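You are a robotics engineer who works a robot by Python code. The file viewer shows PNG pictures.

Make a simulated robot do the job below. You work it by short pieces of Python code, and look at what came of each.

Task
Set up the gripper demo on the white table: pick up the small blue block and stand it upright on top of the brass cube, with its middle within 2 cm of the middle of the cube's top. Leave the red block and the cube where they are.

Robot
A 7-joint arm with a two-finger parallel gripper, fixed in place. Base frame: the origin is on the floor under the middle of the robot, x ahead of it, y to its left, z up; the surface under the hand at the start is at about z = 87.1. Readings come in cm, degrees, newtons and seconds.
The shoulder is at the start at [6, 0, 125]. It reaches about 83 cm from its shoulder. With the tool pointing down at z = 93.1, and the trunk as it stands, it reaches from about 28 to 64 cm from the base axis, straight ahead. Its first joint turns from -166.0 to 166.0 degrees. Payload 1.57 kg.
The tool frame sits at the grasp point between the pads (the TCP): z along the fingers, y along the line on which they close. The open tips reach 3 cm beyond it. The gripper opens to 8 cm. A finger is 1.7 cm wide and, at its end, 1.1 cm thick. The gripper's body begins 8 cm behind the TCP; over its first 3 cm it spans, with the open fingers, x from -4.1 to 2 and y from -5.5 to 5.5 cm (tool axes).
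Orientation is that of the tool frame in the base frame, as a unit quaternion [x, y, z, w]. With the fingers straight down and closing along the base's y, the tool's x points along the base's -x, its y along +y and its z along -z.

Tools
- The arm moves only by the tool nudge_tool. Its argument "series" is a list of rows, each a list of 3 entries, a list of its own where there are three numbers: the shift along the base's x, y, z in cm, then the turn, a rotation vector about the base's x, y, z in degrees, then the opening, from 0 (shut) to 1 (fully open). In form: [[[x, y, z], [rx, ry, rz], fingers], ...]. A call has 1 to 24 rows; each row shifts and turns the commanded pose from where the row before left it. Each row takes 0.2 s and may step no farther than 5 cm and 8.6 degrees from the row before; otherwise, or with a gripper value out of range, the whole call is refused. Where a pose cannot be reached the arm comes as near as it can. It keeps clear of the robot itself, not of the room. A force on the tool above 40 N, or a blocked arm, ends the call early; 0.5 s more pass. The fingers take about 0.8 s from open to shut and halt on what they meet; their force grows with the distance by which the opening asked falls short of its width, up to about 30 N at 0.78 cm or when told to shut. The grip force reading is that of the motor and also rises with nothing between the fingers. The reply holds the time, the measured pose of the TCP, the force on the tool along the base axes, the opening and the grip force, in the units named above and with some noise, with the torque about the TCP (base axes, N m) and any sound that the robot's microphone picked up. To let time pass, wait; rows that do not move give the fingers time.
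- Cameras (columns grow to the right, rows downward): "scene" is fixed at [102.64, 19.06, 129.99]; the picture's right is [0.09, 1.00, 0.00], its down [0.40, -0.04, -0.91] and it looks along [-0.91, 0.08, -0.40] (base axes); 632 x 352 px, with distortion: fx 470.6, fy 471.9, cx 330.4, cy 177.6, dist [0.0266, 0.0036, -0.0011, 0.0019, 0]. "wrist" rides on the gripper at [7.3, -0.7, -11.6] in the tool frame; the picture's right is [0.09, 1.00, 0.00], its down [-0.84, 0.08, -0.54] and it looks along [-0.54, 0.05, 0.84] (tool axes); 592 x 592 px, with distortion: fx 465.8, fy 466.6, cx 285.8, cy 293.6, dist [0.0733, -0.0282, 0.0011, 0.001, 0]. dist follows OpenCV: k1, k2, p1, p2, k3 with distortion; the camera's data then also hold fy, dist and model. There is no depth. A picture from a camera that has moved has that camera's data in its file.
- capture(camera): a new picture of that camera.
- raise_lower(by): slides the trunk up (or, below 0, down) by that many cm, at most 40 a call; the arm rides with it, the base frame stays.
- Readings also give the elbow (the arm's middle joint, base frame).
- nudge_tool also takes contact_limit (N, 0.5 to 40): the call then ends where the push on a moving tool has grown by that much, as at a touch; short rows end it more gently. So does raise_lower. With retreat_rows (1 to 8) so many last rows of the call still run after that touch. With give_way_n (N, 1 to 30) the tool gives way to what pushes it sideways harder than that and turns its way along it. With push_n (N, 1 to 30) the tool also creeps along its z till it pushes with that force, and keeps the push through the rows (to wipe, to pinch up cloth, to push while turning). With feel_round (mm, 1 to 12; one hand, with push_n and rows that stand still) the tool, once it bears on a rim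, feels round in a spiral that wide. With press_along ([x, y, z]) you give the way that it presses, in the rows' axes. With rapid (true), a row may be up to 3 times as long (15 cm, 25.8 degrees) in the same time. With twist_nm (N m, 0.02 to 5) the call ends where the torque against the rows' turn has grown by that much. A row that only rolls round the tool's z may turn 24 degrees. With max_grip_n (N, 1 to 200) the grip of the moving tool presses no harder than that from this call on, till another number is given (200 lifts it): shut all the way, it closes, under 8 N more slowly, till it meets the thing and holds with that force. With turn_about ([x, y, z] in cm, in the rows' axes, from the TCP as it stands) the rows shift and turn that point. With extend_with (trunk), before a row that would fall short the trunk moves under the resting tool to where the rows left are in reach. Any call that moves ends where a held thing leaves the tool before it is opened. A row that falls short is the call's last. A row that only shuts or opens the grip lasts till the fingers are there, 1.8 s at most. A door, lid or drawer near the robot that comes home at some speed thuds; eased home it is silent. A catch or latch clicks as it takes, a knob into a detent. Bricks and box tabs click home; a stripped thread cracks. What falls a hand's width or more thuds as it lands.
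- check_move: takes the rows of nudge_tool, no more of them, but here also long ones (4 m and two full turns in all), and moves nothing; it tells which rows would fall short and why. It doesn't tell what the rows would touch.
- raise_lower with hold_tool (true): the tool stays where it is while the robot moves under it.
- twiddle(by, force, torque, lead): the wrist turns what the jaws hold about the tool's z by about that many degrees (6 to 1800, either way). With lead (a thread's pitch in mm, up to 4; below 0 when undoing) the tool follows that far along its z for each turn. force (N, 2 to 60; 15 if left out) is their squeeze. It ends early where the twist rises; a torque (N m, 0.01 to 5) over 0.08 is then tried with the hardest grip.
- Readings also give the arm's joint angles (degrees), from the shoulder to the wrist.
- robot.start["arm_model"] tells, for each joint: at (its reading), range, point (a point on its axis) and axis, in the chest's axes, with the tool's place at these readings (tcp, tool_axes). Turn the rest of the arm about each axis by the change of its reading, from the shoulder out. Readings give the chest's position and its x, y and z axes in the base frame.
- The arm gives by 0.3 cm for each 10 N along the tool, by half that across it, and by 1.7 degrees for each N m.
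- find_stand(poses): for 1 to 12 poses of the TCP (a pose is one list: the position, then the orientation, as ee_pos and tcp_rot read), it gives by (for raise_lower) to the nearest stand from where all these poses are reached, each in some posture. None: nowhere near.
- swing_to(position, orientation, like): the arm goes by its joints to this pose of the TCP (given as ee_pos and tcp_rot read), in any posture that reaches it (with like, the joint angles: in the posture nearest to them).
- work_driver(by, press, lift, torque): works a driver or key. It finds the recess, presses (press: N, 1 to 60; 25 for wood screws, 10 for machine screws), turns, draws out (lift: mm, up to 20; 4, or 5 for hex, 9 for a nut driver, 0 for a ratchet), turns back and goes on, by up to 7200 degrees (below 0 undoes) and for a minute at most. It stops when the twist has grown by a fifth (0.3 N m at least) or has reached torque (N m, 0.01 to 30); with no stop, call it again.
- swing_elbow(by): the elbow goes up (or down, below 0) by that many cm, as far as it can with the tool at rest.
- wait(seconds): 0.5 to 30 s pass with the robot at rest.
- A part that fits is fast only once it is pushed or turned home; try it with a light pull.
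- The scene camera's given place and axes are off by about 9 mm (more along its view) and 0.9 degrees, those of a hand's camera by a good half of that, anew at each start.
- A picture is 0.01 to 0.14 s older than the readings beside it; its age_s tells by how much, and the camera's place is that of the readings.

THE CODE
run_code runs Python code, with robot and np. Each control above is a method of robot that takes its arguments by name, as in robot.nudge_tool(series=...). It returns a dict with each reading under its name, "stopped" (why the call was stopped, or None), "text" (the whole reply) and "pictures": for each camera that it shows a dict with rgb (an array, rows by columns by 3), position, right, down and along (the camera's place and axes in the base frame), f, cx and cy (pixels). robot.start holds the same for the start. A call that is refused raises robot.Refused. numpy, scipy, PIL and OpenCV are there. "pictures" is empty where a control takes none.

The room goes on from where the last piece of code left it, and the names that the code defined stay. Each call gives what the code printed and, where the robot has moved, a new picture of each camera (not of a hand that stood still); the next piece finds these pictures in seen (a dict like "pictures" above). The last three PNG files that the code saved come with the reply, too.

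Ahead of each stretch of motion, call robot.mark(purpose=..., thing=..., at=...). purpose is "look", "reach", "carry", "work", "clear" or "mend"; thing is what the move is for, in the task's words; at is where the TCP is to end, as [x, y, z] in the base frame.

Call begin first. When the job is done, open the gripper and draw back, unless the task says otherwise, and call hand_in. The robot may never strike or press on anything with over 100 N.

Request:
begin()

```text
The code runs in /workdir/runs/start0.
time_s: 0.0
ee_pos: [23.42, 43.38, 120.1]
tcp_rot: [0.0, 1.0, 0.0, 0.001]
ft_force: [-0.1, -0.2, 0.3]
moment: [-0.01, 0.01, -0.01]
width: 8.01
finger_force: 0.0
joint angles: [-106.3, 96.7, 65.6, 78.9, -92.2, -115.2, 25.5]
elbow: [0.47, 29.1, 129.81]
trunk travel left (down, up): [-62.5, 36.5]
chest position: [-0.06, -0.1, 125.03]
chest axes: [[1.0, 0.0, 0.0], [0.0, 1.0, 0.0], [0.0, 0.0, 1.0]]
at 0 s; pictures: scene, wrist
```

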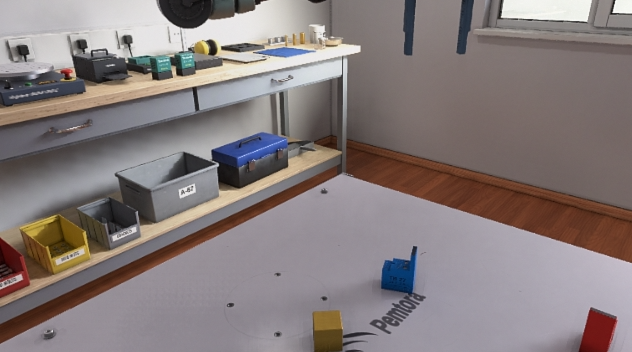

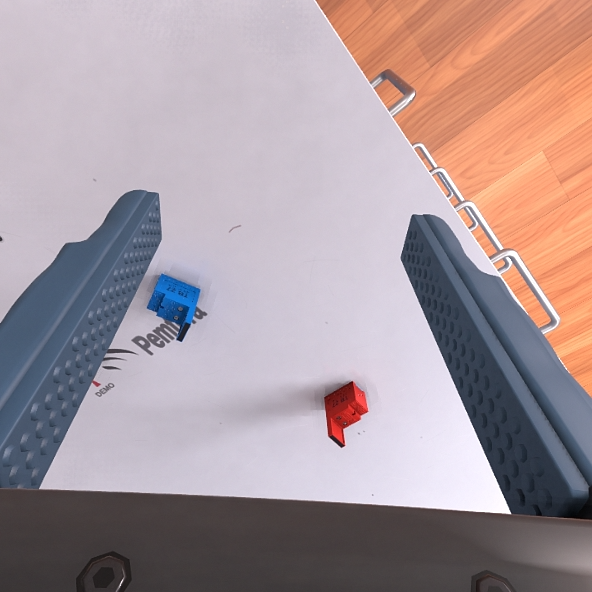

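```python
import numpy as np, cv2
from PIL import Image
s=robot.start
print(s.keys())
for k,p in s['pictures'].items():
    print(k,{a:(b if a!='rgb' else b.shape) for a,b in p.items()})
print(s['arm_model'])
def crop(rgb,box,sc,name):
    im=Image.fromarray(rgb).crop(box); im=im.resize((im.width*sc,im.height*sc),Image.BICUBIC); im.save(name)
crop(s['pictures']['scene']['rgb'],(290,230,450,352),7,'a.png')
crop(s['pictures']['wrist']['rgb'],(120,250,240,370),8,'b.png')
crop(s['pictures']['wrist']['rgb'],(290,350,410,470),8,'c.png')
```

```text
dict_keys(['stopped', 'text', 'time_s', 'ee_pos', 'tcp_rot', 'ft_force', 'moment', 'width', 'finger_force', 'joint angles', 'elbow', 'trunk travel left (down, up)', 'chest position', 'chest axes', 'pictures', 'arm_model'])
scene {'position': array([102.64,  19.06, 129.99]), 'right': array([0.0891, 0.996 , 0.    ]), 'down': array([ 0.4025, -0.036 , -0.9147]), 'along': array([-0.9111,  0.0815, -0.4041]), 'f': 470.6, 'cx': 330.4, 'cy': 177.6, 'fy': 471.9, 'dist': array([ 0.0266,  0.0036, -0.0011,  0.0019,  0.    ]), 'model': 'radial', 'age_s': 0.12, 'rgb': (352, 632, 3)}
wrist {'position': array([ 16.2 ,  42.92, 131.6 ]), 'right': array([-9.040e-02,  9.959e-01, -9.000e-04]), 'down': array([0.8369, 0.0764, 0.5421]), 'along': array([ 0.5399,  0.0482, -0.8403]), 'f': 465.8, 'cx': 285.8, 'cy': 293.6, 'fy': 466.6, 'dist': array([ 0.0733, -0.0282,  0.0011,  0.001 ,  0.    ]), 'model': 'radial', 'age_s': 0.046, 'rgb': (592, 592, 3)}
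{'at': [-106.3, 96.65, 65.62, 78.94, -92.19, -115.17, 25.47], 'range': [[-164.0, 164.0], [-66.0, 124.0], [-147.0, 147.0], [2.0, 147.0], [-164.0, 164.0], [-115.0, 115.0], [-172.0, 172.0]], 'point': [[6.0, 0.0, 9.0], [6.0, 0.0, 0.0], [3.49, 8.58, 1.04], [0.32, 29.23, 4.72], [6.83, 35.67, 8.9], [23.51, 43.6, 17.56], [23.5, 43.6, 10.56]], 'axis': [[0.0, 0.0, -1.0], [0.9598, 0.2807, 0.0], [-0.2788, 0.9533, 0.1158], [0.3666, 0.2172, -0.9047], [0.8177, 0.3887, 0.4246], [0.4295, -0.9031, -0.0004], [-0.0008, 0.0001, -1.0]], 'slides': [False, False, False, False, False, False, False], 'tcp': [23.49, 43.61, -4.94], 'tool_axes': [[-1.0, 0.0005, 0.0008], [0.0005, 1.0, 0.0001], [-0.0008, 0.0001, -1.0]]}
at 0 s; pictures: a.png, b.png, c.png
```

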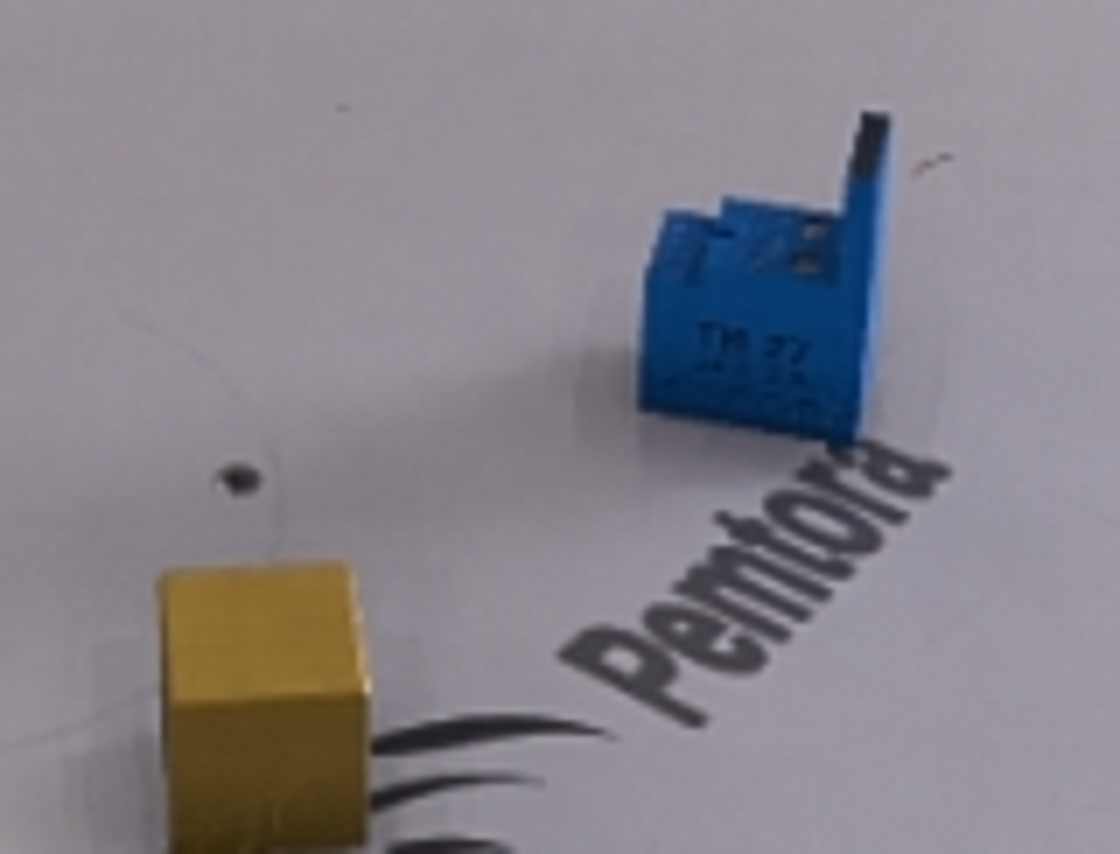

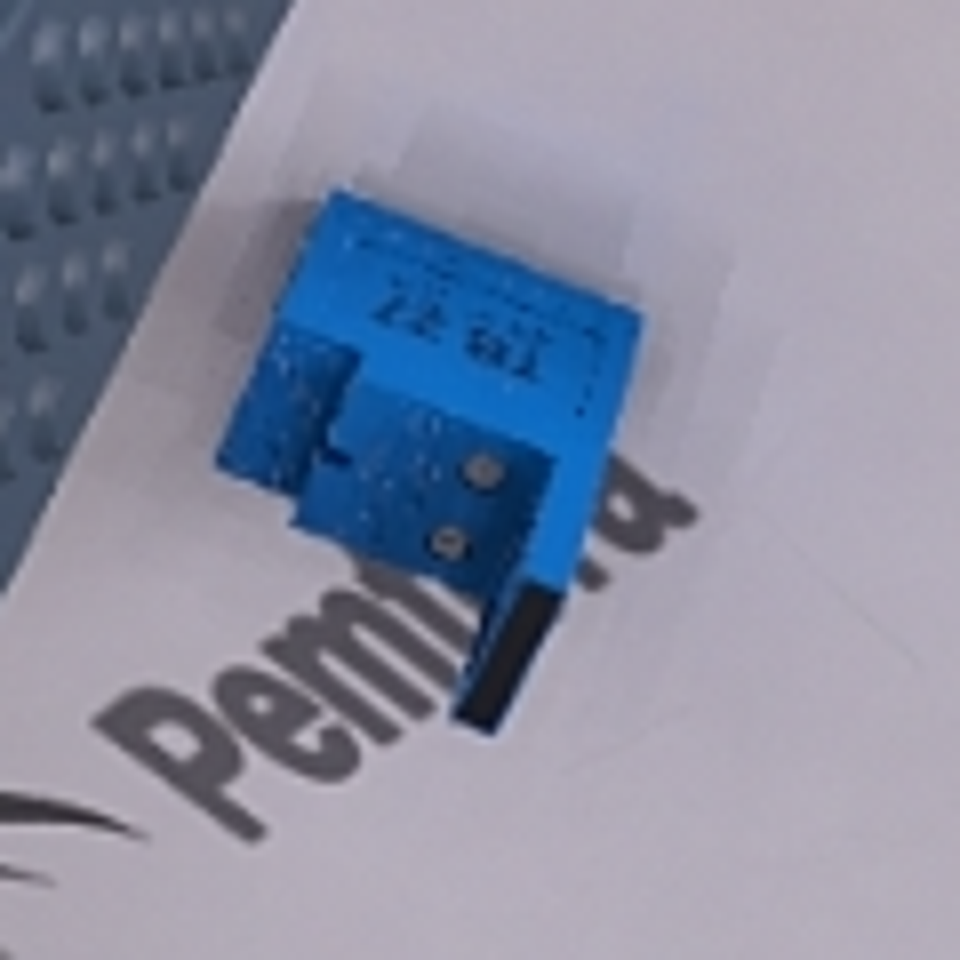

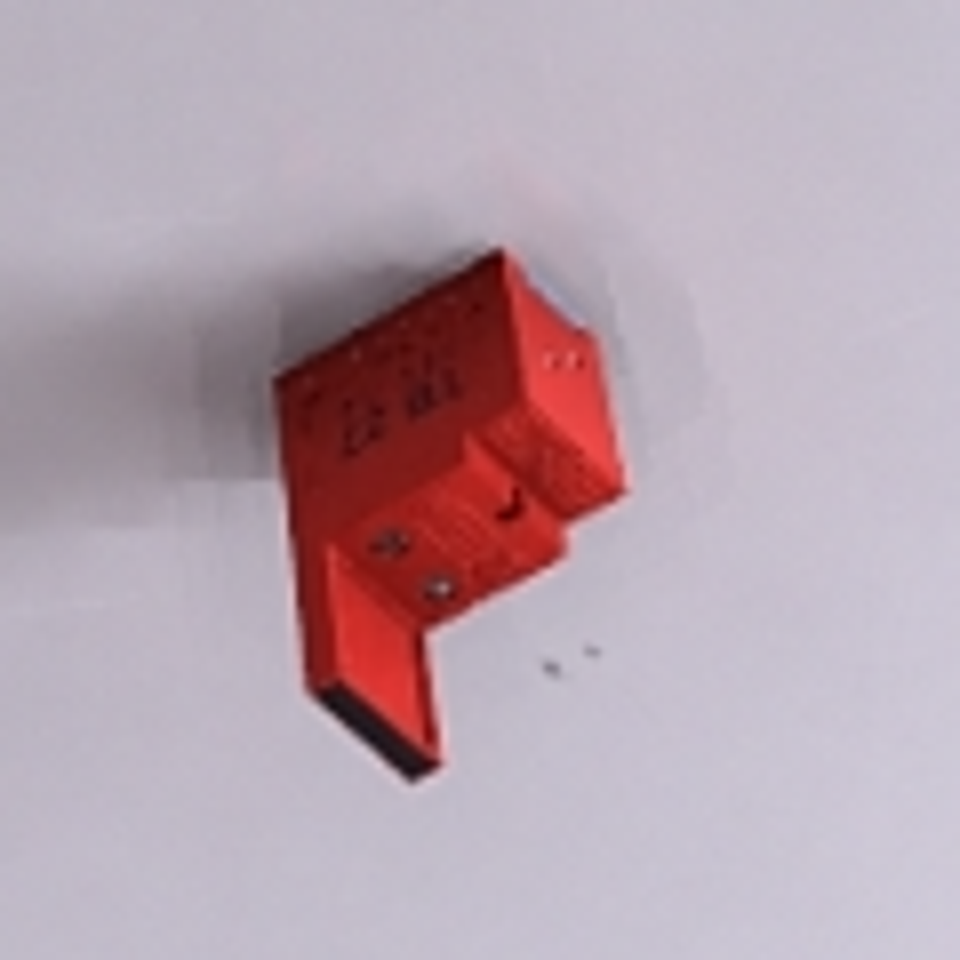

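```python
def ray(p,uv):
    K=np.array([[p['f'],0,p['cx']],[0,p['fy'],p['cy']],[0,0,1]])
    n=cv2.undistortPoints(np.array([[uv]],float),K,np.array(p['dist']))[0,0]
    d=p['right']*n[0]+p['down']*n[1]+p['along']
    return np.array(p['position']),d/np.linalg.norm(d)
def onz(p,uv,z):
    o,d=ray(p,uv); return o+d*(z-o[2])/d[2]
def tri(*obs):
    A=np.zeros((3,3));b=np.zeros(3);R=[]
    for p,uv in obs:
        o,d=ray(p,uv);M=np.eye(3)-np.outer(d,d);A+=M;b+=M@o;R.append((o,M))
    x=np.linalg.solve(A,b); return x.round(2),[round(np.linalg.norm(M@(x-o)),2) for o,M in R]
def proj(p,X):
    K=np.array([[p['f'],0,p['cx']],[0,p['fy'],p['cy']],[0,0,1]])
    X=np.atleast_2d(X).astype(float)-p['position']
    c=np.stack([X@p['right'],X@p['down'],X@p['along']],1)
    return cv2.projectPoints(c,np.zeros(3),np.zeros(3),K,np.array(p['dist']))[0][:,0]
S=s['pictures']['scene'];W=s['pictures']['wrist']
a=lambda x,y:(290+(x+.5)/7-.5,230+(y+.5)/7-.5)
b=lambda x,y:(120+(x+.5)/8-.5,250+(y+.5)/8-.5)
c=lambda x,y:(290+(x+.5)/8-.5,350+(y+.5)/8-.5)
print('tab far',tri((S,a(876,114)),(W,b(545,590))))
print('tab near',tri((S,a(862,178)),(W,b(475,728))))
print('screw far',tri((S,a(815,228)),(W,b(483,470))))
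print('screw near',tri((S,a(808,265)),(W,b(447,542))))
print('step near-left',tri((S,a(648,270)),(W,b(215,465))))
print('step far-left',tri((S,a(668,212)),(W,b(280,320))))
print('P top',tri((S,a(560,657)),(W,b(92,720))))
print('P bot',tri((S,a(700,728)),(W,b(252,842))))
print('scratch',tri((S,a(935,162)),(W,(235,228))))
for n,uv in dict(bl=a(642,408),br=a(857,443)).items(): print(n,onz(S,uv,87.1))
for n,uv in dict(bl=b(335,190),br=b(643,313)).items(): print(n,onz(W,uv,87.1))
for n,uv in dict(fl=a(168,858),fr=a(368,845)).items(): print(n,onz(S,uv,87.1))
for z in (90,90.5,91,91.5):
  print(z,[onz(S,uv,z).round(2) for uv in (a(162,573),a(350,562),a(370,693),a(168,705))])
```

```text
tab far (array([45.37, 35.97, 93.38]), [np.float64(0.47), np.float64(0.47)])
tab near (array([47.69, 35.05, 93.38]), [np.float64(0.51), np.float64(0.51)])
screw far (array([45.47, 34.76, 90.74]), [np.float64(0.55), np.float64(0.55)])
screw near (array([46.72, 34.27, 90.72]), [np.float64(0.58), np.float64(0.58)])
step near-left (array([45.98, 31.14, 90.31]), [np.float64(0.55), np.float64(0.55)])
step far-left (array([43.69, 32.06, 90.15]), [np.float64(0.52), np.float64(0.52)])
P top (array([53.37, 28.06, 86.85]), [np.float64(0.66), np.float64(0.66)])
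P bot (array([55.57, 30.3 , 86.9 ]), [np.float64(0.65), np.float64(0.65)])
scratch (array([37.44, 39.9 , 86.87]), [np.float64(0.47), np.float64(0.47)])
bl [46.54994516 31.59606056 87.1       ]
br [48.08267942 35.80635705 87.1       ]
bl [43.38967745 31.58976686 87.1       ]
br [45.01481572 35.77356569 87.1       ]
fl [58.35308213 20.93599807 87.1       ]
fr [58.35510402 24.45842316 87.1       ]
90 [array([54.38, 21.1 , 90.  ]), array([54.38, 24.55, 90.  ]), array([57.82, 24.53, 90.  ]), array([57.81, 21.01, 90.  ])]
90.5 [array([54.98, 21.07, 90.5 ]), array([54.98, 24.48, 90.5 ]), array([58.38, 24.46, 90.5 ]), array([58.37, 20.99, 90.5 ])]
91 [array([55.58, 21.05, 91.  ]), array([55.58, 24.41, 91.  ]), array([58.94, 24.39, 91.  ]), array([58.93, 20.96, 91.  ])]
91.5 [array([56.19, 21.02, 91.5 ]), array([56.19, 24.35, 91.5 ]), array([59.5 , 24.32, 91.5 ]), array([59.49, 20.94, 91.5 ])]
at 0 s; pictures: none, as the robot has not moved
```

```python
from scipy.spatial.transform import Rotation as Rot
p0=np.array(s['ee_pos'])
pre=np.array([45.4,33.3,101.0])
r=robot.check_move(series=[[list(pre-p0),[0,0,-21],1],[[0,0,-10],[0,0,0],1],[[0,0,7],[0,0,0],1],[[11.4,-10.8,0],[0,0,0],1],[[0,0,-3.5],[0,0,0],1],[[0,0,12],[0,0,0],1]])
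print(r['text'])
print(onz(S,a(560,657),87.1),onz(W,b(92,720),87.1))
print(onz(S,a(700,728),87.1),onz(W,b(252,842),87.1))
```

```text
every row is in reach
[53.91253109 28.61763824 87.1       ] [53.02843587 27.50082879 87.1       ]
[56.00170457 30.86692746 87.1       ] [55.22850612 29.72834269 87.1       ]
at 0 s; pictures: scene, wrist
```

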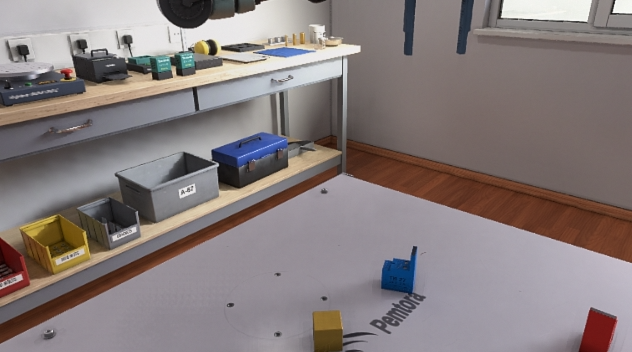

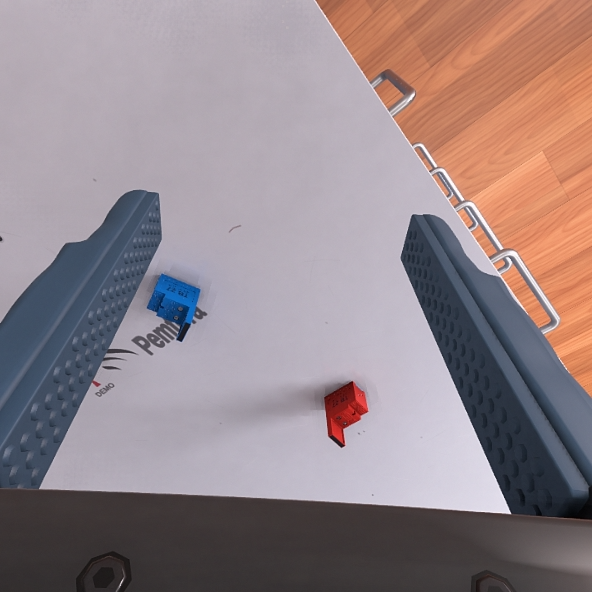

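```python
def rows_to(d,rot,n,g):
    t=np.linspace(0,1,n+1); u=(1-np.cos(np.pi*t))/2; du=np.diff(u)
    g=np.broadcast_to(g,(n,))
    return [[[float(x) for x in np.array(d)*k],[float(x) for x in np.array(rot)*k],float(gi)] for k,gi in zip(du,g)]
robot.mark(purpose="reach",thing="small blue block",at=[45.4,33.3,100.0])
pre=np.array([45.4,33.3,100.0])
r1=robot.nudge_tool(series=rows_to(pre-p0,[0,0,-21],12,1))
print(r1['text'])
```

```text
time_s: 2.9
ee_pos: [45.53, 33.65, 99.95]
tcp_rot: [0.181, 0.984, -0.001, -0.003]
ft_force: [0.2, 0.7, 0.6]
moment: [-0.02, 0.01, 0.02]
width: 8.01
finger_force: 0.1
joint angles: [-76.6, 89.2, 92.9, 72.6, -90.2, -87.3, 24.8]
elbow: [16.11, 28.51, 123.99]
joints allow a turn about the tool's z of: [140.0, -200.0]
trunk travel left (down, up): [-62.5, 36.5]
chest position: [0.01, 0.21, 124.67]
chest axes: [[1.0, 0.0, 0.0001], [0.0, 1.0, 0.0], [-0.0001, 0.0, 1.0]]
at 3 s; pictures: scene, wrist
```

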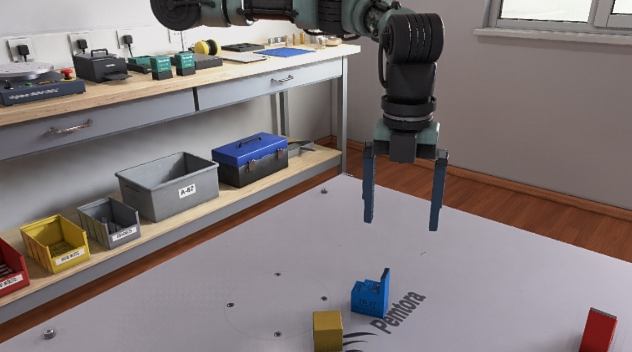

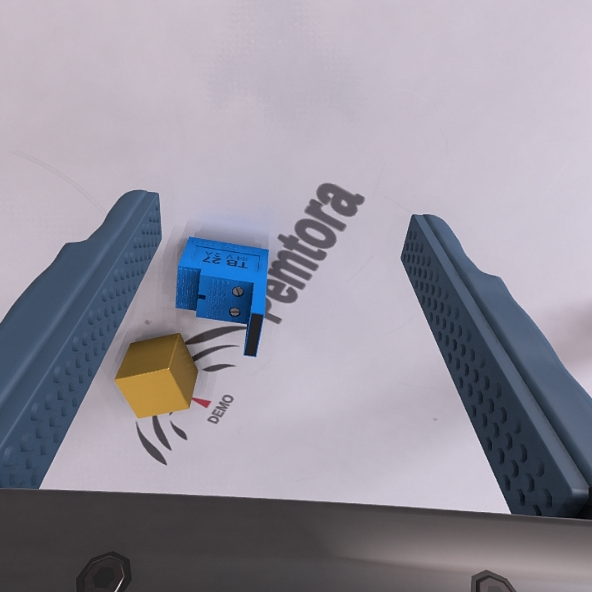

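```python
import time
S1=seen['scene'];W1=seen['wrist']
def bluec(p):
    h=cv2.cvtColor(p['rgb'],cv2.COLOR_RGB2HSV)
    m=((h[...,0]>95)&(h[...,0]<115)&(h[...,1]>180)&(h[...,2]>70)).astype(np.uint8)
    if p['rgb'].shape[0]==352: m[:235]=0
    n,l,st,ce=cv2.connectedComponentsWithStats(m); i=1+np.argmax(st[1:,4]); return ce[i].round(2),st[i]
print(bluec(S),bluec(S1),bluec(W1))
for i in range(3):
    time.sleep(0.6)
    cs=robot.capture(camera='scene'); cw=robot.capture(camera='wrist')
    print(cs.get('time_s'),bluec(cs['pictures']['scene']),bluec(cw['pictures']['wrist']))
S1=cs['pictures']['scene'];W1=cw['pictures']['wrist']
print({k:v for k,v in W1.items() if k!='rgb'})
crop(S1['rgb'],(290,230,450,352),7,'a.png')
crop(W1['rgb'],(160,225,300,365),7,'b.png')
crop(W1['rgb'],(100,315,220,435),8,'c.png')
```

```text
(array([398.66, 274.56]), array([382, 256,  33,  36, 857], dtype=int32)) (array([369.  , 296.86]), array([352, 278,  33,  39, 941], dtype=int32)) (array([221.98, 279.26]), array([ 176,  238,   92,   92, 6149], dtype=int32))
None (array([368.99, 296.87]), array([352, 278,  34,  39, 943], dtype=int32)) (array([221.95, 279.21]), array([ 177,  238,   91,   87, 6139], dtype=int32))
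None (array([368.99, 296.87]), array([352, 278,  34,  39, 947], dtype=int32)) (array([221.82, 278.98]), array([ 177,  238,   91,   87, 6100], dtype=int32))
None (array([368.99, 296.86]), array([352, 278,  34,  39, 940], dtype=int32)) (array([221.95, 279.2 ]), array([ 177,  238,   91,   87, 6140], dtype=int32))
{'position': array([ 38.32,  35.47, 111.47]), 'right': array([ 0.2718,  0.9623, -0.0031]), 'down': array([ 0.8118, -0.2276,  0.5378]), 'along': array([ 0.5169, -0.1488, -0.8431]), 'f': 465.8, 'cx': 285.8, 'cy': 293.6, 'fy': 466.6, 'dist': array([ 0.0733, -0.0282,  0.0011,  0.001 ,  0.    ]), 'model': 'radial', 'age_s': 0.024}
at 3 s; pictures: a.png, b.png, c.png
```

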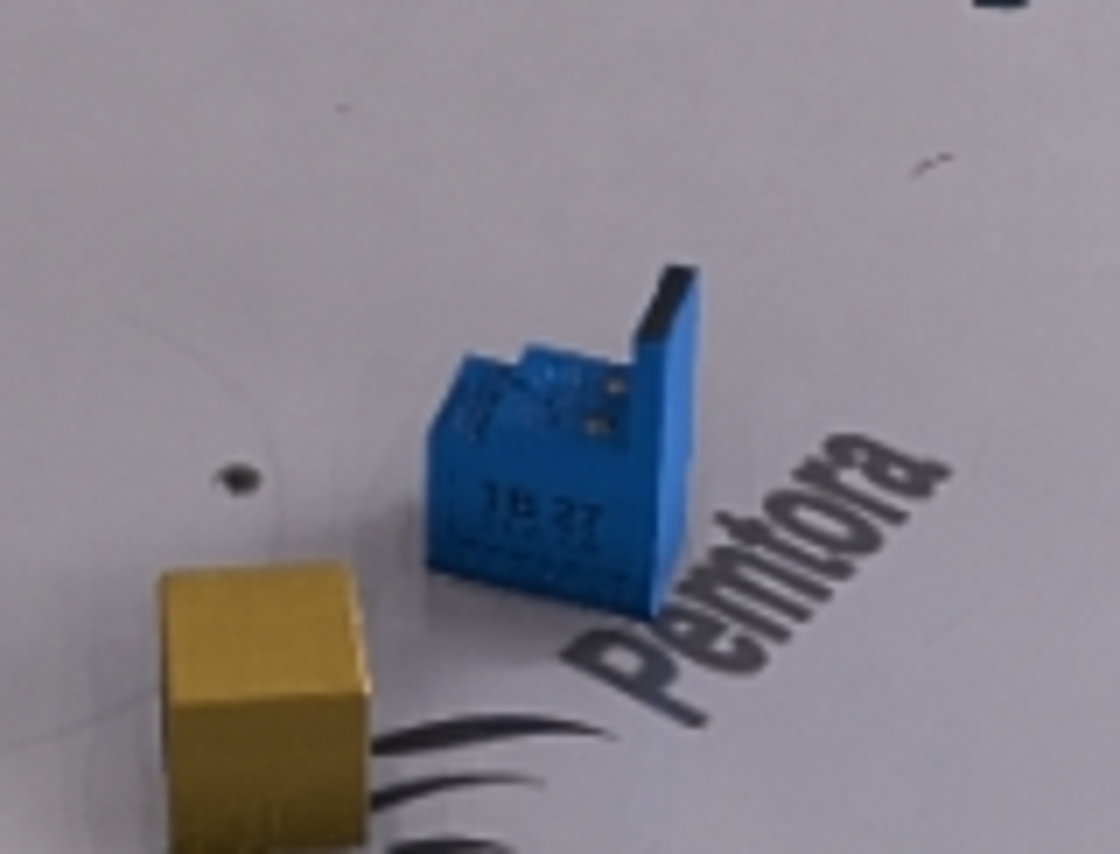

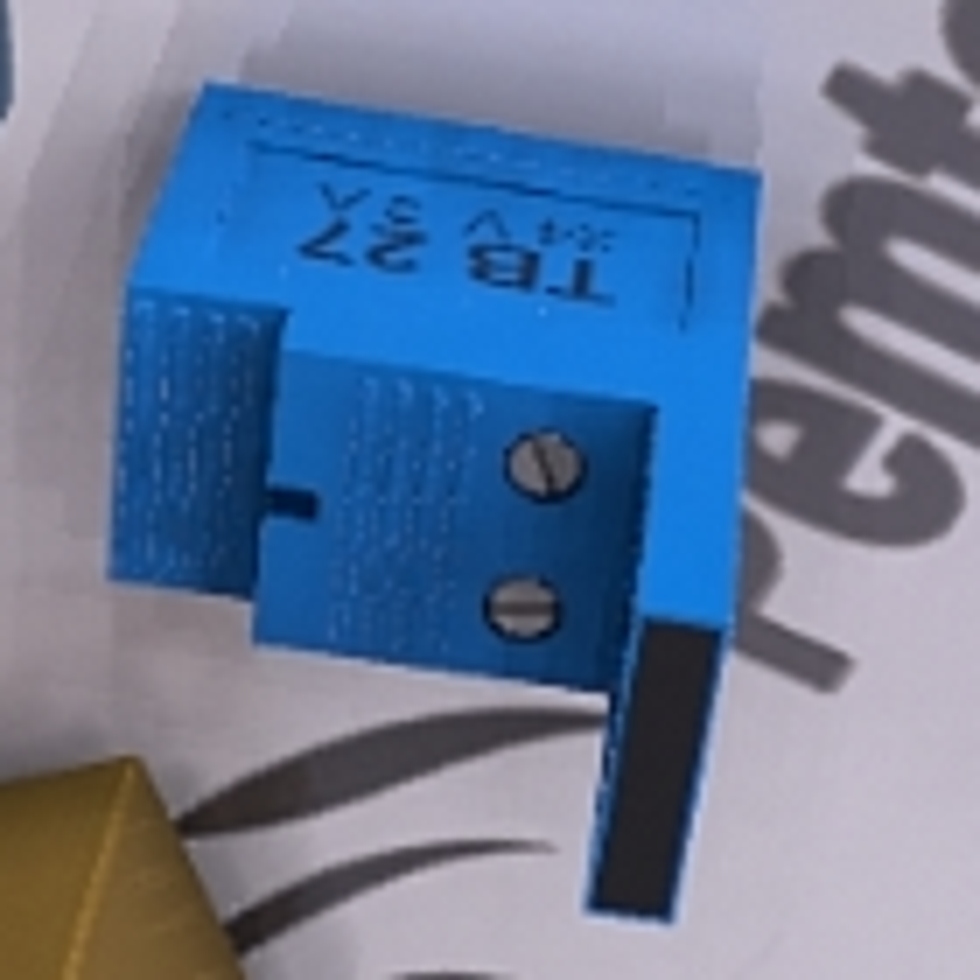

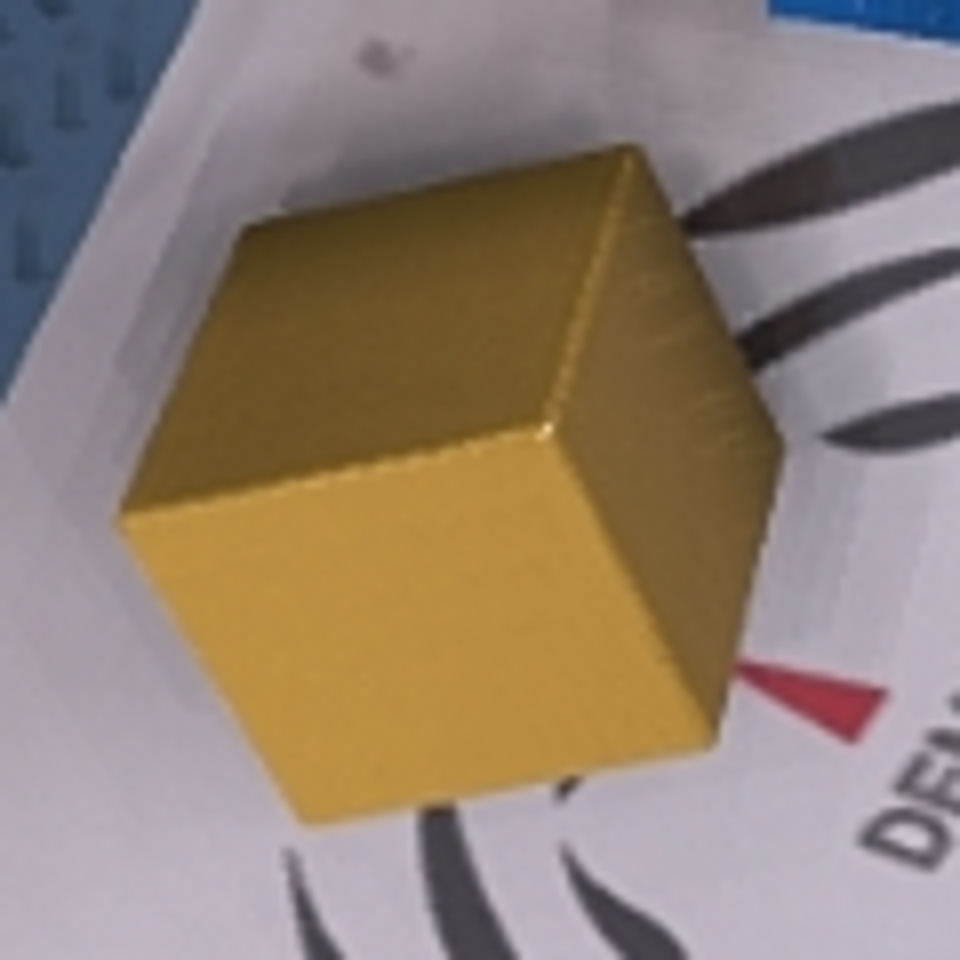

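```python
b1=lambda x,y:(160+(x+.5)/7-.5,225+(y+.5)/7-.5)
c1=lambda x,y:(100+(x+.5)/8-.5,315+(y+.5)/8-.5)
np.set_printoptions(precision=2,suppress=True)
print('Pbot W0/W1',tri((W,b(252,842)),(W1,b1(845,678))), onz(W1,b1(845,678),87.1), onz(W,b(256,838),87.1))
for z in (87.1,86.9):
  A_=onz(W1,b1(205,82),z);B_=onz(W1,b1(762,175),z);print('base',A_,B_,np.linalg.norm(B_-A_),np.degrees(np.arctan2(*(B_-A_)[:2])))
  print('cube base',[onz(W1,c1(*u),z) for u in ((243,228),(637,143),(785,440))])
print('scene base',onz(S1,a(428,570),87.1),onz(S1,a(655,620),87.1))
for n,us,uw in [('tabfar',(682,267),(684,622)),('tabnear',(650,340),(631,917)),('scr far',(616,384),(545,465)),('scr near',(597,426),(523,608)),('step near',(428,432),(108,578)),('step far',(466,355),(130,288))]:
    print(n,tri((S1,a(*us)),(W1,b1(*uw))))
for us,uw in [((162,573),(117,520)),((350,562),(548,428)),((370,693),(718,745)),((168,705),(305,828))]:
    print('cube',tri((S1,a(*us)),(W1,c1(*uw))),onz(W1,c1(*uw),90.6))
# vertical edges from wrist alone
def height(p,ub,ut,z0=87.1):
    P=onz(p,ub,z0);o,d=ray(p,ut);t=np.dot(P[:2]-o[:2],d[:2])/np.dot(d[:2],d[:2]);return o+t*d
print('h cube',height(W1,c1(243,228),c1(117,520)),height(W1,c1(637,143),c1(548,428)),height(W1,c1(785,440),c1(718,745)))
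print('h step',height(W1,b1(205,82),b1(130,288)),'h tab',height(W1,b1(762,175),b1(732,625)))
crop(W1['rgb'],(100,170,220,290),8,'a.png')
crop(W1['rgb'],(380,190,500,310),8,'b.png')
crop(seen['scene']['rgb'],(340,130,470,250),8,'c.png')
```

```text
Pbot W0/W1 (array([54.2 , 30.32, 88.4 ]), [np.float64(0.23), np.float64(0.23)]) [55.21 30.25 87.1 ] [55.14 29.79 87.1 ]
base [48.01 26.87 87.1 ] [50.05 31.02 87.1 ] 4.6255253494182895 26.205688943937012
cube base [array([54.2, 20.2, 87.1]), array([54.27, 23.65, 87.1 ]), array([57.59, 23.63, 87.1 ])]
base [48.09 26.8  86.9 ] [50.15 30.98 86.9 ] 4.663486164760254 26.20568894393693
cube base [array([54.33, 20.07, 86.9 ]), array([54.4 , 23.55, 86.9 ]), array([57.75, 23.53, 86.9 ])]
scene base [51.24 26.45 87.1 ] [53.05 30.61 87.1 ]
tabfar (array([50.26, 31.02, 93.29]), [np.float64(0.38), np.float64(0.38)])
tabnear (array([52.57, 29.92, 93.36]), [np.float64(0.41), np.float64(0.41)])
scr far (array([50.3 , 29.8 , 90.71]), [np.float64(0.41), np.float64(0.41)])
scr near (array([51.51, 29.21, 90.67]), [np.float64(0.42), np.float64(0.42)])
step near (array([50.66, 26.05, 90.17]), [np.float64(0.45), np.float64(0.45)])
step far (array([48.3 , 27.17, 90.15]), [np.float64(0.4), np.float64(0.4)])
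cube (array([54.41, 20.66, 90.35]), [np.float64(0.49), np.float64(0.49)]) [54.18 20.29 90.6 ]
cube (array([54.48, 24.08, 90.35]), [np.float64(0.49), np.float64(0.49)]) [54.23 23.71 90.6 ]
cube (array([57.91, 24.05, 90.33]), [np.float64(0.49), np.float64(0.49)]) [57.61 23.69 90.6 ]
cube (array([57.82, 20.57, 90.32]), [np.float64(0.49), np.float64(0.49)]) [57.55 20.23 90.6 ]
h cube [54.24 20.24 90.53] [54.29 23.67 90.53] [57.62 23.68 90.59]
h step [48.05 26.92 90.51] h tab [50.06 31.04 93.63]
at 3 s; pictures: a.png, b.png, c.png
```

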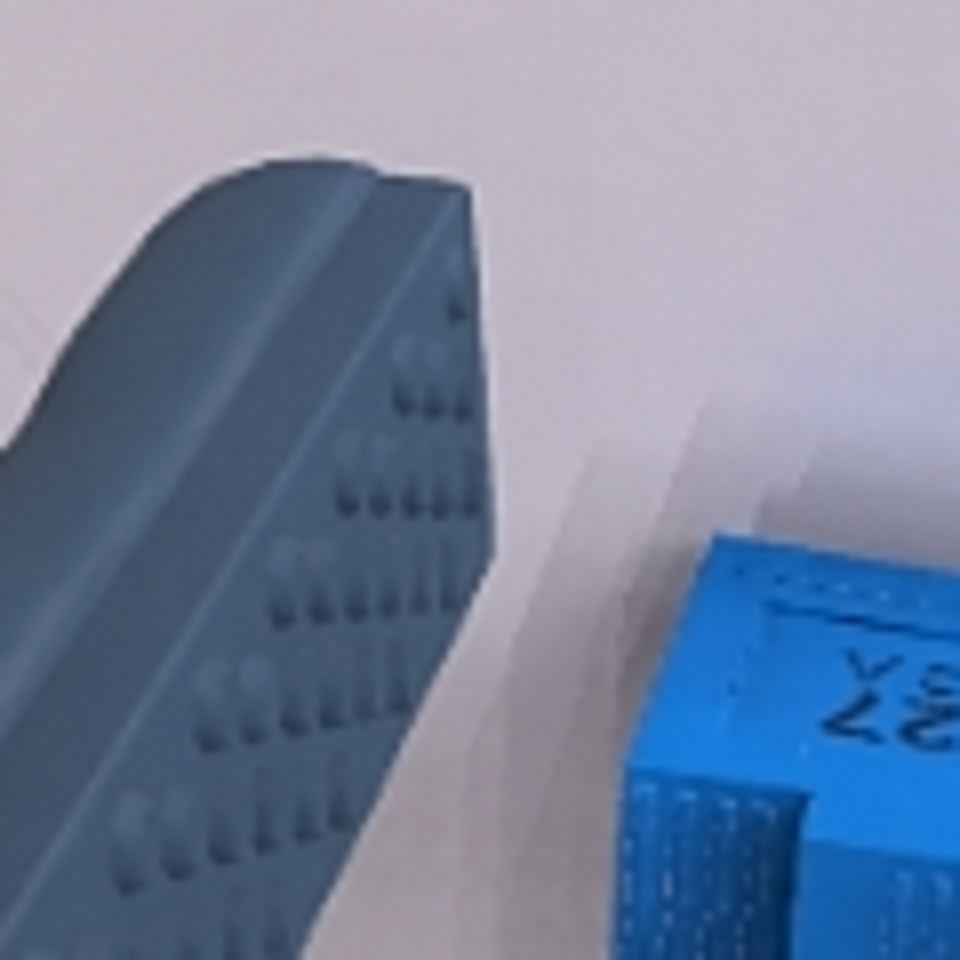

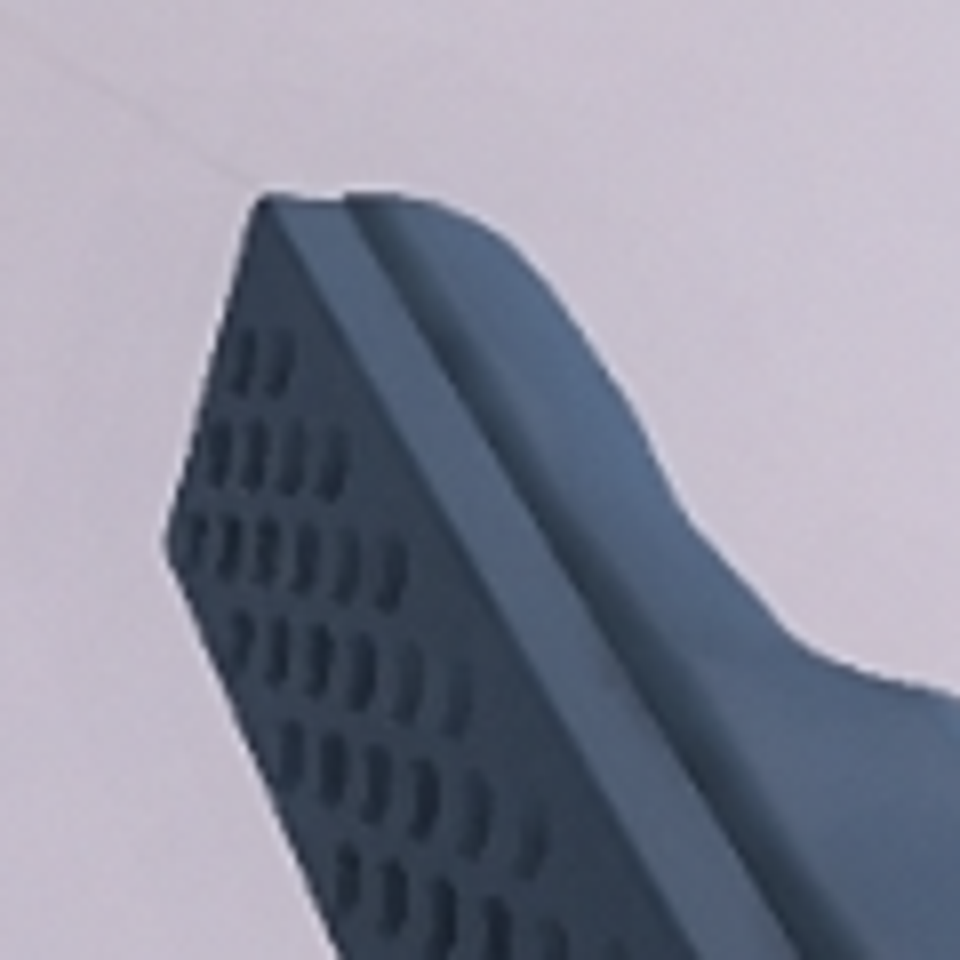

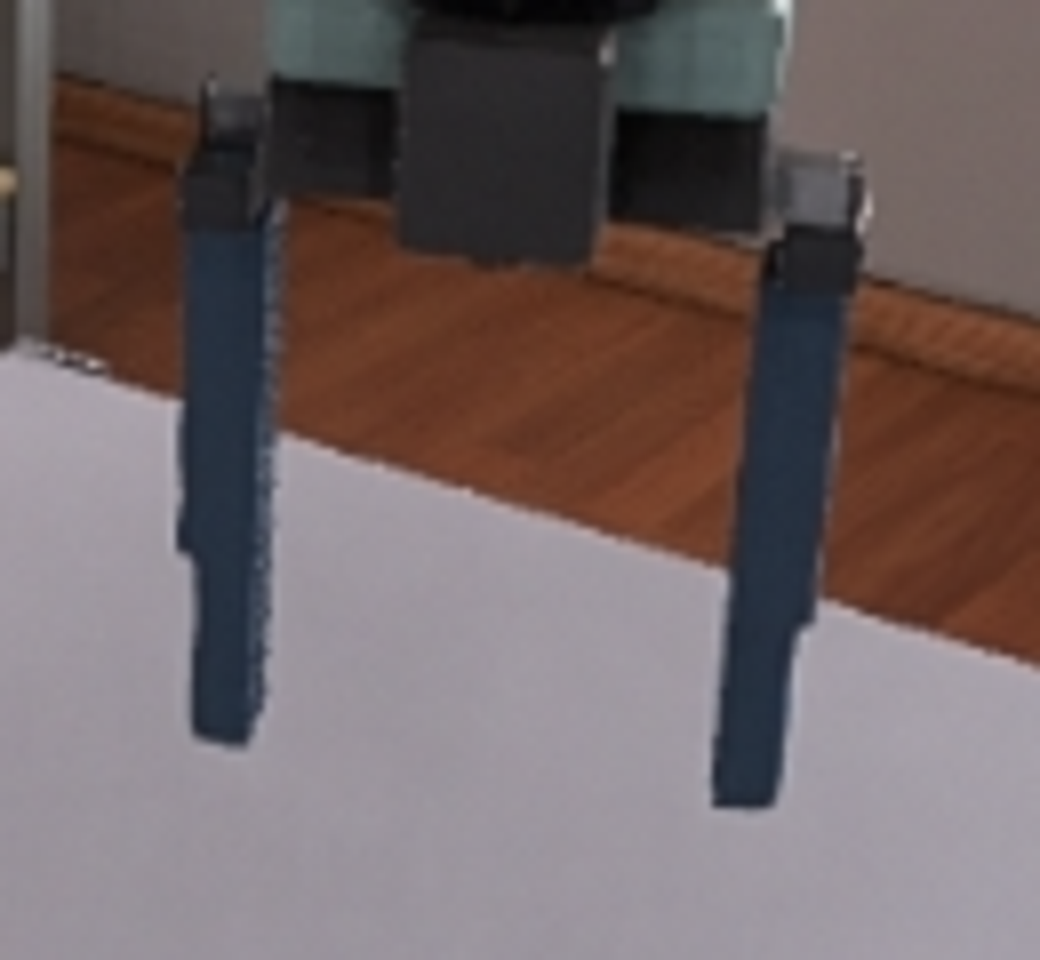

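```python
from scipy.optimize import least_squares
def pose(r): return np.array(r['ee_pos']),Rot.from_quat(r['tcp_rot']).as_matrix()
P0,R0=pose(s);P1,R1=pose(r1)
fa=lambda x,y:(100+(x+.5)/8-.5,170+(y+.5)/8-.5)
fb=lambda x,y:(380+(x+.5)/8-.5,190+(y+.5)/8-.5)
fc=lambda x,y:(340+(x+.5)/8-.5,130+(y+.5)/8-.5)
tipsT=np.array([[.85,-4,3],[-.85,-4,3],[.85,4,3],[-.85,4,3]])
tipsW=np.array([fa(470,187),fa(495,555),fb(262,195),fb(163,545)])
print(proj(W1,P1+tipsT@R1.T),tipsW)
tipsS=np.array([fc(248,745),fc(713,805)])
print(proj(S1,P1+tipsT[[1,3]]@R1.T),tipsS)
def adj(p,x):
    q=dict(p);M=np.stack([p['right'],p['down'],p['along']],1)
    M2=M@Rot.from_rotvec(np.radians(x[3:6])).as_matrix()
    q['position']=p['position']+M@x[:3];q['right'],q['down'],q['along']=M2.T;return q
feats=[]  # (obs list, on table)
for us,uw in [((682,267),(684,622)),((650,340),(631,917)),((616,384),(545,465)),((597,426),(523,608)),((428,432),(108,578)),((466,355),(130,288))]:
    feats.append(([('S',a(*us)),('W1',b1(*uw))],0))
for us,uw in [((162,573),(117,520)),((350,562),(548,428)),((370,693),(718,745)),((168,705),(305,828))]:
    feats.append(([('S',a(*us)),('W1',c1(*uw))],0))
for us,uw in [((876,114),(545,590)),((862,178),(475,728)),((815,228),(483,470)),((808,265),(447,542))]:
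    feats.append(([('S',a(*us)),('W0',b(*uw))],0))
feats.append(([('S',a(698,725)),('W0',b(256,838)),('W1',b1(845,678))],1))
feats.append(([('S',a(935,162)),('W0',(235,228))],1))
feats.append(([('S',a(617,735)),('W1',b1(557,848))],1)) if False else None
cams0={'S':S1,'W0':W,'W1':W1}
X0=np.array([tri(*[(cams0[k],u) for k,u in f])[0] for f,_ in feats])
def cams(x): return {'S':adj(S1,x[:6]),'W0':adj(W,x[6:12]),'W1':adj(W1,x[6:12])}
def res(x):
    C=cams(x);X=x[13:].reshape(-1,3);r=[]
    for (f,t),Xi in zip(feats,X):
        for k,u in f: r+=list((proj(C[k],Xi)[0]-u)/0.8)
        if t: r.append((Xi[2]-x[12])/0.03)
    r+=list((proj(C['W1'],P1+tipsT@R1.T)-tipsW).ravel()/2.5)
    r+=list((proj(C['S'],P1+tipsT[[1,3]]@R1.T)-tipsS).ravel()/1)
    r+=list(x[:3]/.6)+list(x[3:6]/.55)+list(x[6:9]/.3)+list(x[9:12]/.35)+[(x[12]-87.1)/.2]
    return np.array(r)
sol=least_squares(res,np.r_[np.zeros(12),87.1,X0.ravel()]);x=sol.x
print(x[:13],np.sqrt(np.mean(sol.fun**2)));X=x[13:].reshape(-1,3);print(X)
C=cams(x);zt=x[12];xcal=x.copy()
A_=onz(C['W1'],b1(205,82),zt);B_=onz(C['W1'],b1(762,175),zt)
D_=onz(C['S'],a(428,570),zt);E_=onz(C['S'],a(655,620),zt)
print(A_,B_,D_,E_,'mid',(A_+B_+D_+E_)/4,'cube',X[6:10].mean(0))
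```

```text
[[175.77 216.43]
 [177.78 261.19]
 [412.3  235.7 ]
 [401.03 278.44]] [[158.31 192.94]
 [161.44 238.94]
 [412.31 213.94]
 [399.94 257.69]]
[[368.17 224.13]
 [425.39 232.15]] [[370.56 222.69]
 [428.69 230.19]]
[-0.61  0.01 -0.15 -0.05  0.21  0.55  0.29  0.57  0.86 -0.18  0.   -0.12
 87.02] 0.48484587620951475
[[50.87 30.81 93.44]
 [53.14 29.71 93.48]
 [50.94 29.57 90.88]
 [52.13 28.98 90.84]
 [51.33 25.85 90.34]
 [49.01 27.   90.33]
 [55.06 20.5  90.51]
 [55.1  23.88 90.51]
 [58.47 23.84 90.48]
 [58.42 20.41 90.47]
 [45.98 35.96 93.45]
 [48.27 35.03 93.46]
 [46.09 34.72 90.84]
 [47.33 34.23 90.81]
 [56.07 30.3  87.02]
 [38.14 39.85 87.01]]
[48.96 26.97 87.02] [50.97 31.07 87.02] [51.31 25.91 87.02] [53.19 30.05 87.02] mid [51.11 28.5  87.02] cube [56.76 22.16 90.49]
at 3 s; pictures: none, as the robot has not moved
```

```python
tgt=np.array([50.9,28.5,97.6])
robot.mark(purpose="reach",thing="small blue block",at=[50.9,28.5,91.1])
r2=robot.nudge_tool(series=rows_to(tgt-P1,[0,0,-5.1],5,1))
print(r2['text'])
```

```text
time_s: 4.4
ee_pos: [50.88, 28.42, 97.5]
tcp_rot: [0.226, 0.974, -0.001, 0.0]
ft_force: [0.2, 0.0, -0.2]
moment: [0.02, 0.03, 0.0]
width: 8.01
finger_force: 0.0
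joint angles: [-66.1, 86.2, 93.0, 67.3, -87.7, -85.7, 24.8]
elbow: [20.68, 26.28, 122.66]
joints allow a turn about the tool's z of: [140.0, -200.0]
trunk travel left (down, up): [-62.5, 36.5]
chest position: [0.02, 0.21, 124.67]
chest axes: [[1.0, 0.0, 0.0], [0.0, 1.0, 0.0], [0.0, 0.0, 1.0]]
at 4 s; pictures: scene, wrist
```

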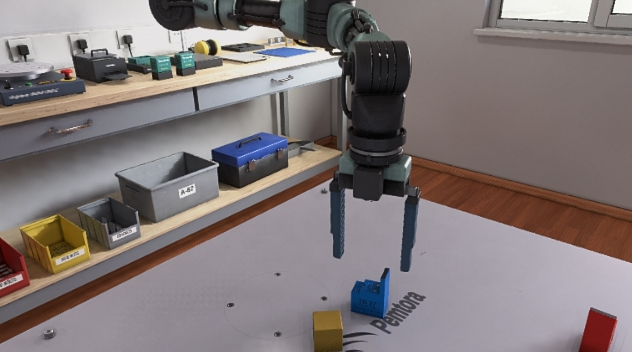

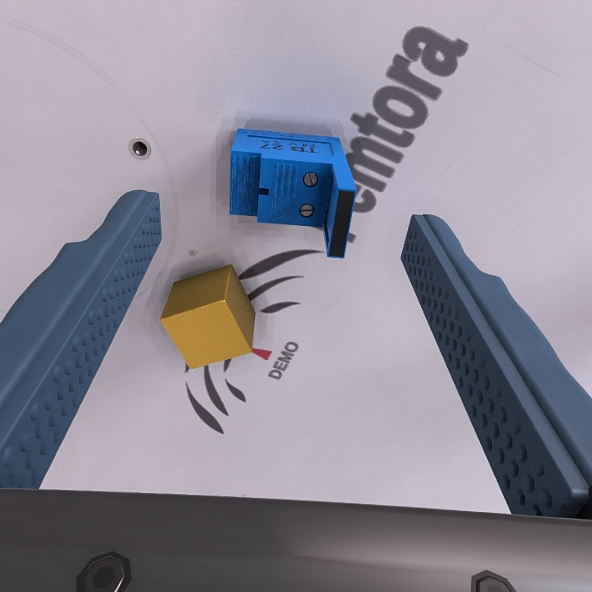

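```python
W2=seen['wrist'];S2=seen['scene'];P2,R2=pose(r2)
crop(W2['rgb'],(220,120,365,265),7,'a.png')
crop(W2['rgb'],(150,255,270,375),8,'b.png')
crop(S2['rgb'],(305,230,435,352),8,'c.png')
W2a=adj(W2,xcal[6:12])
print(proj(W2a,X[:10]))
print(bluec(S2))
```

```text
[[344.2  184.41]
 [333.5  251.08]
 [307.7  173.95]
 [303.72 205.54]
 [226.88 208.97]
 [228.39 146.61]
 [157.53 315.5 ]
 [222.06 295.2 ]
 [249.81 347.3 ]
 [188.34 365.09]]
(array([368.94, 297.  ]), array([352, 278,  33,  39, 935], dtype=int32))
at 4 s; pictures: a.png, b.png, c.png
```

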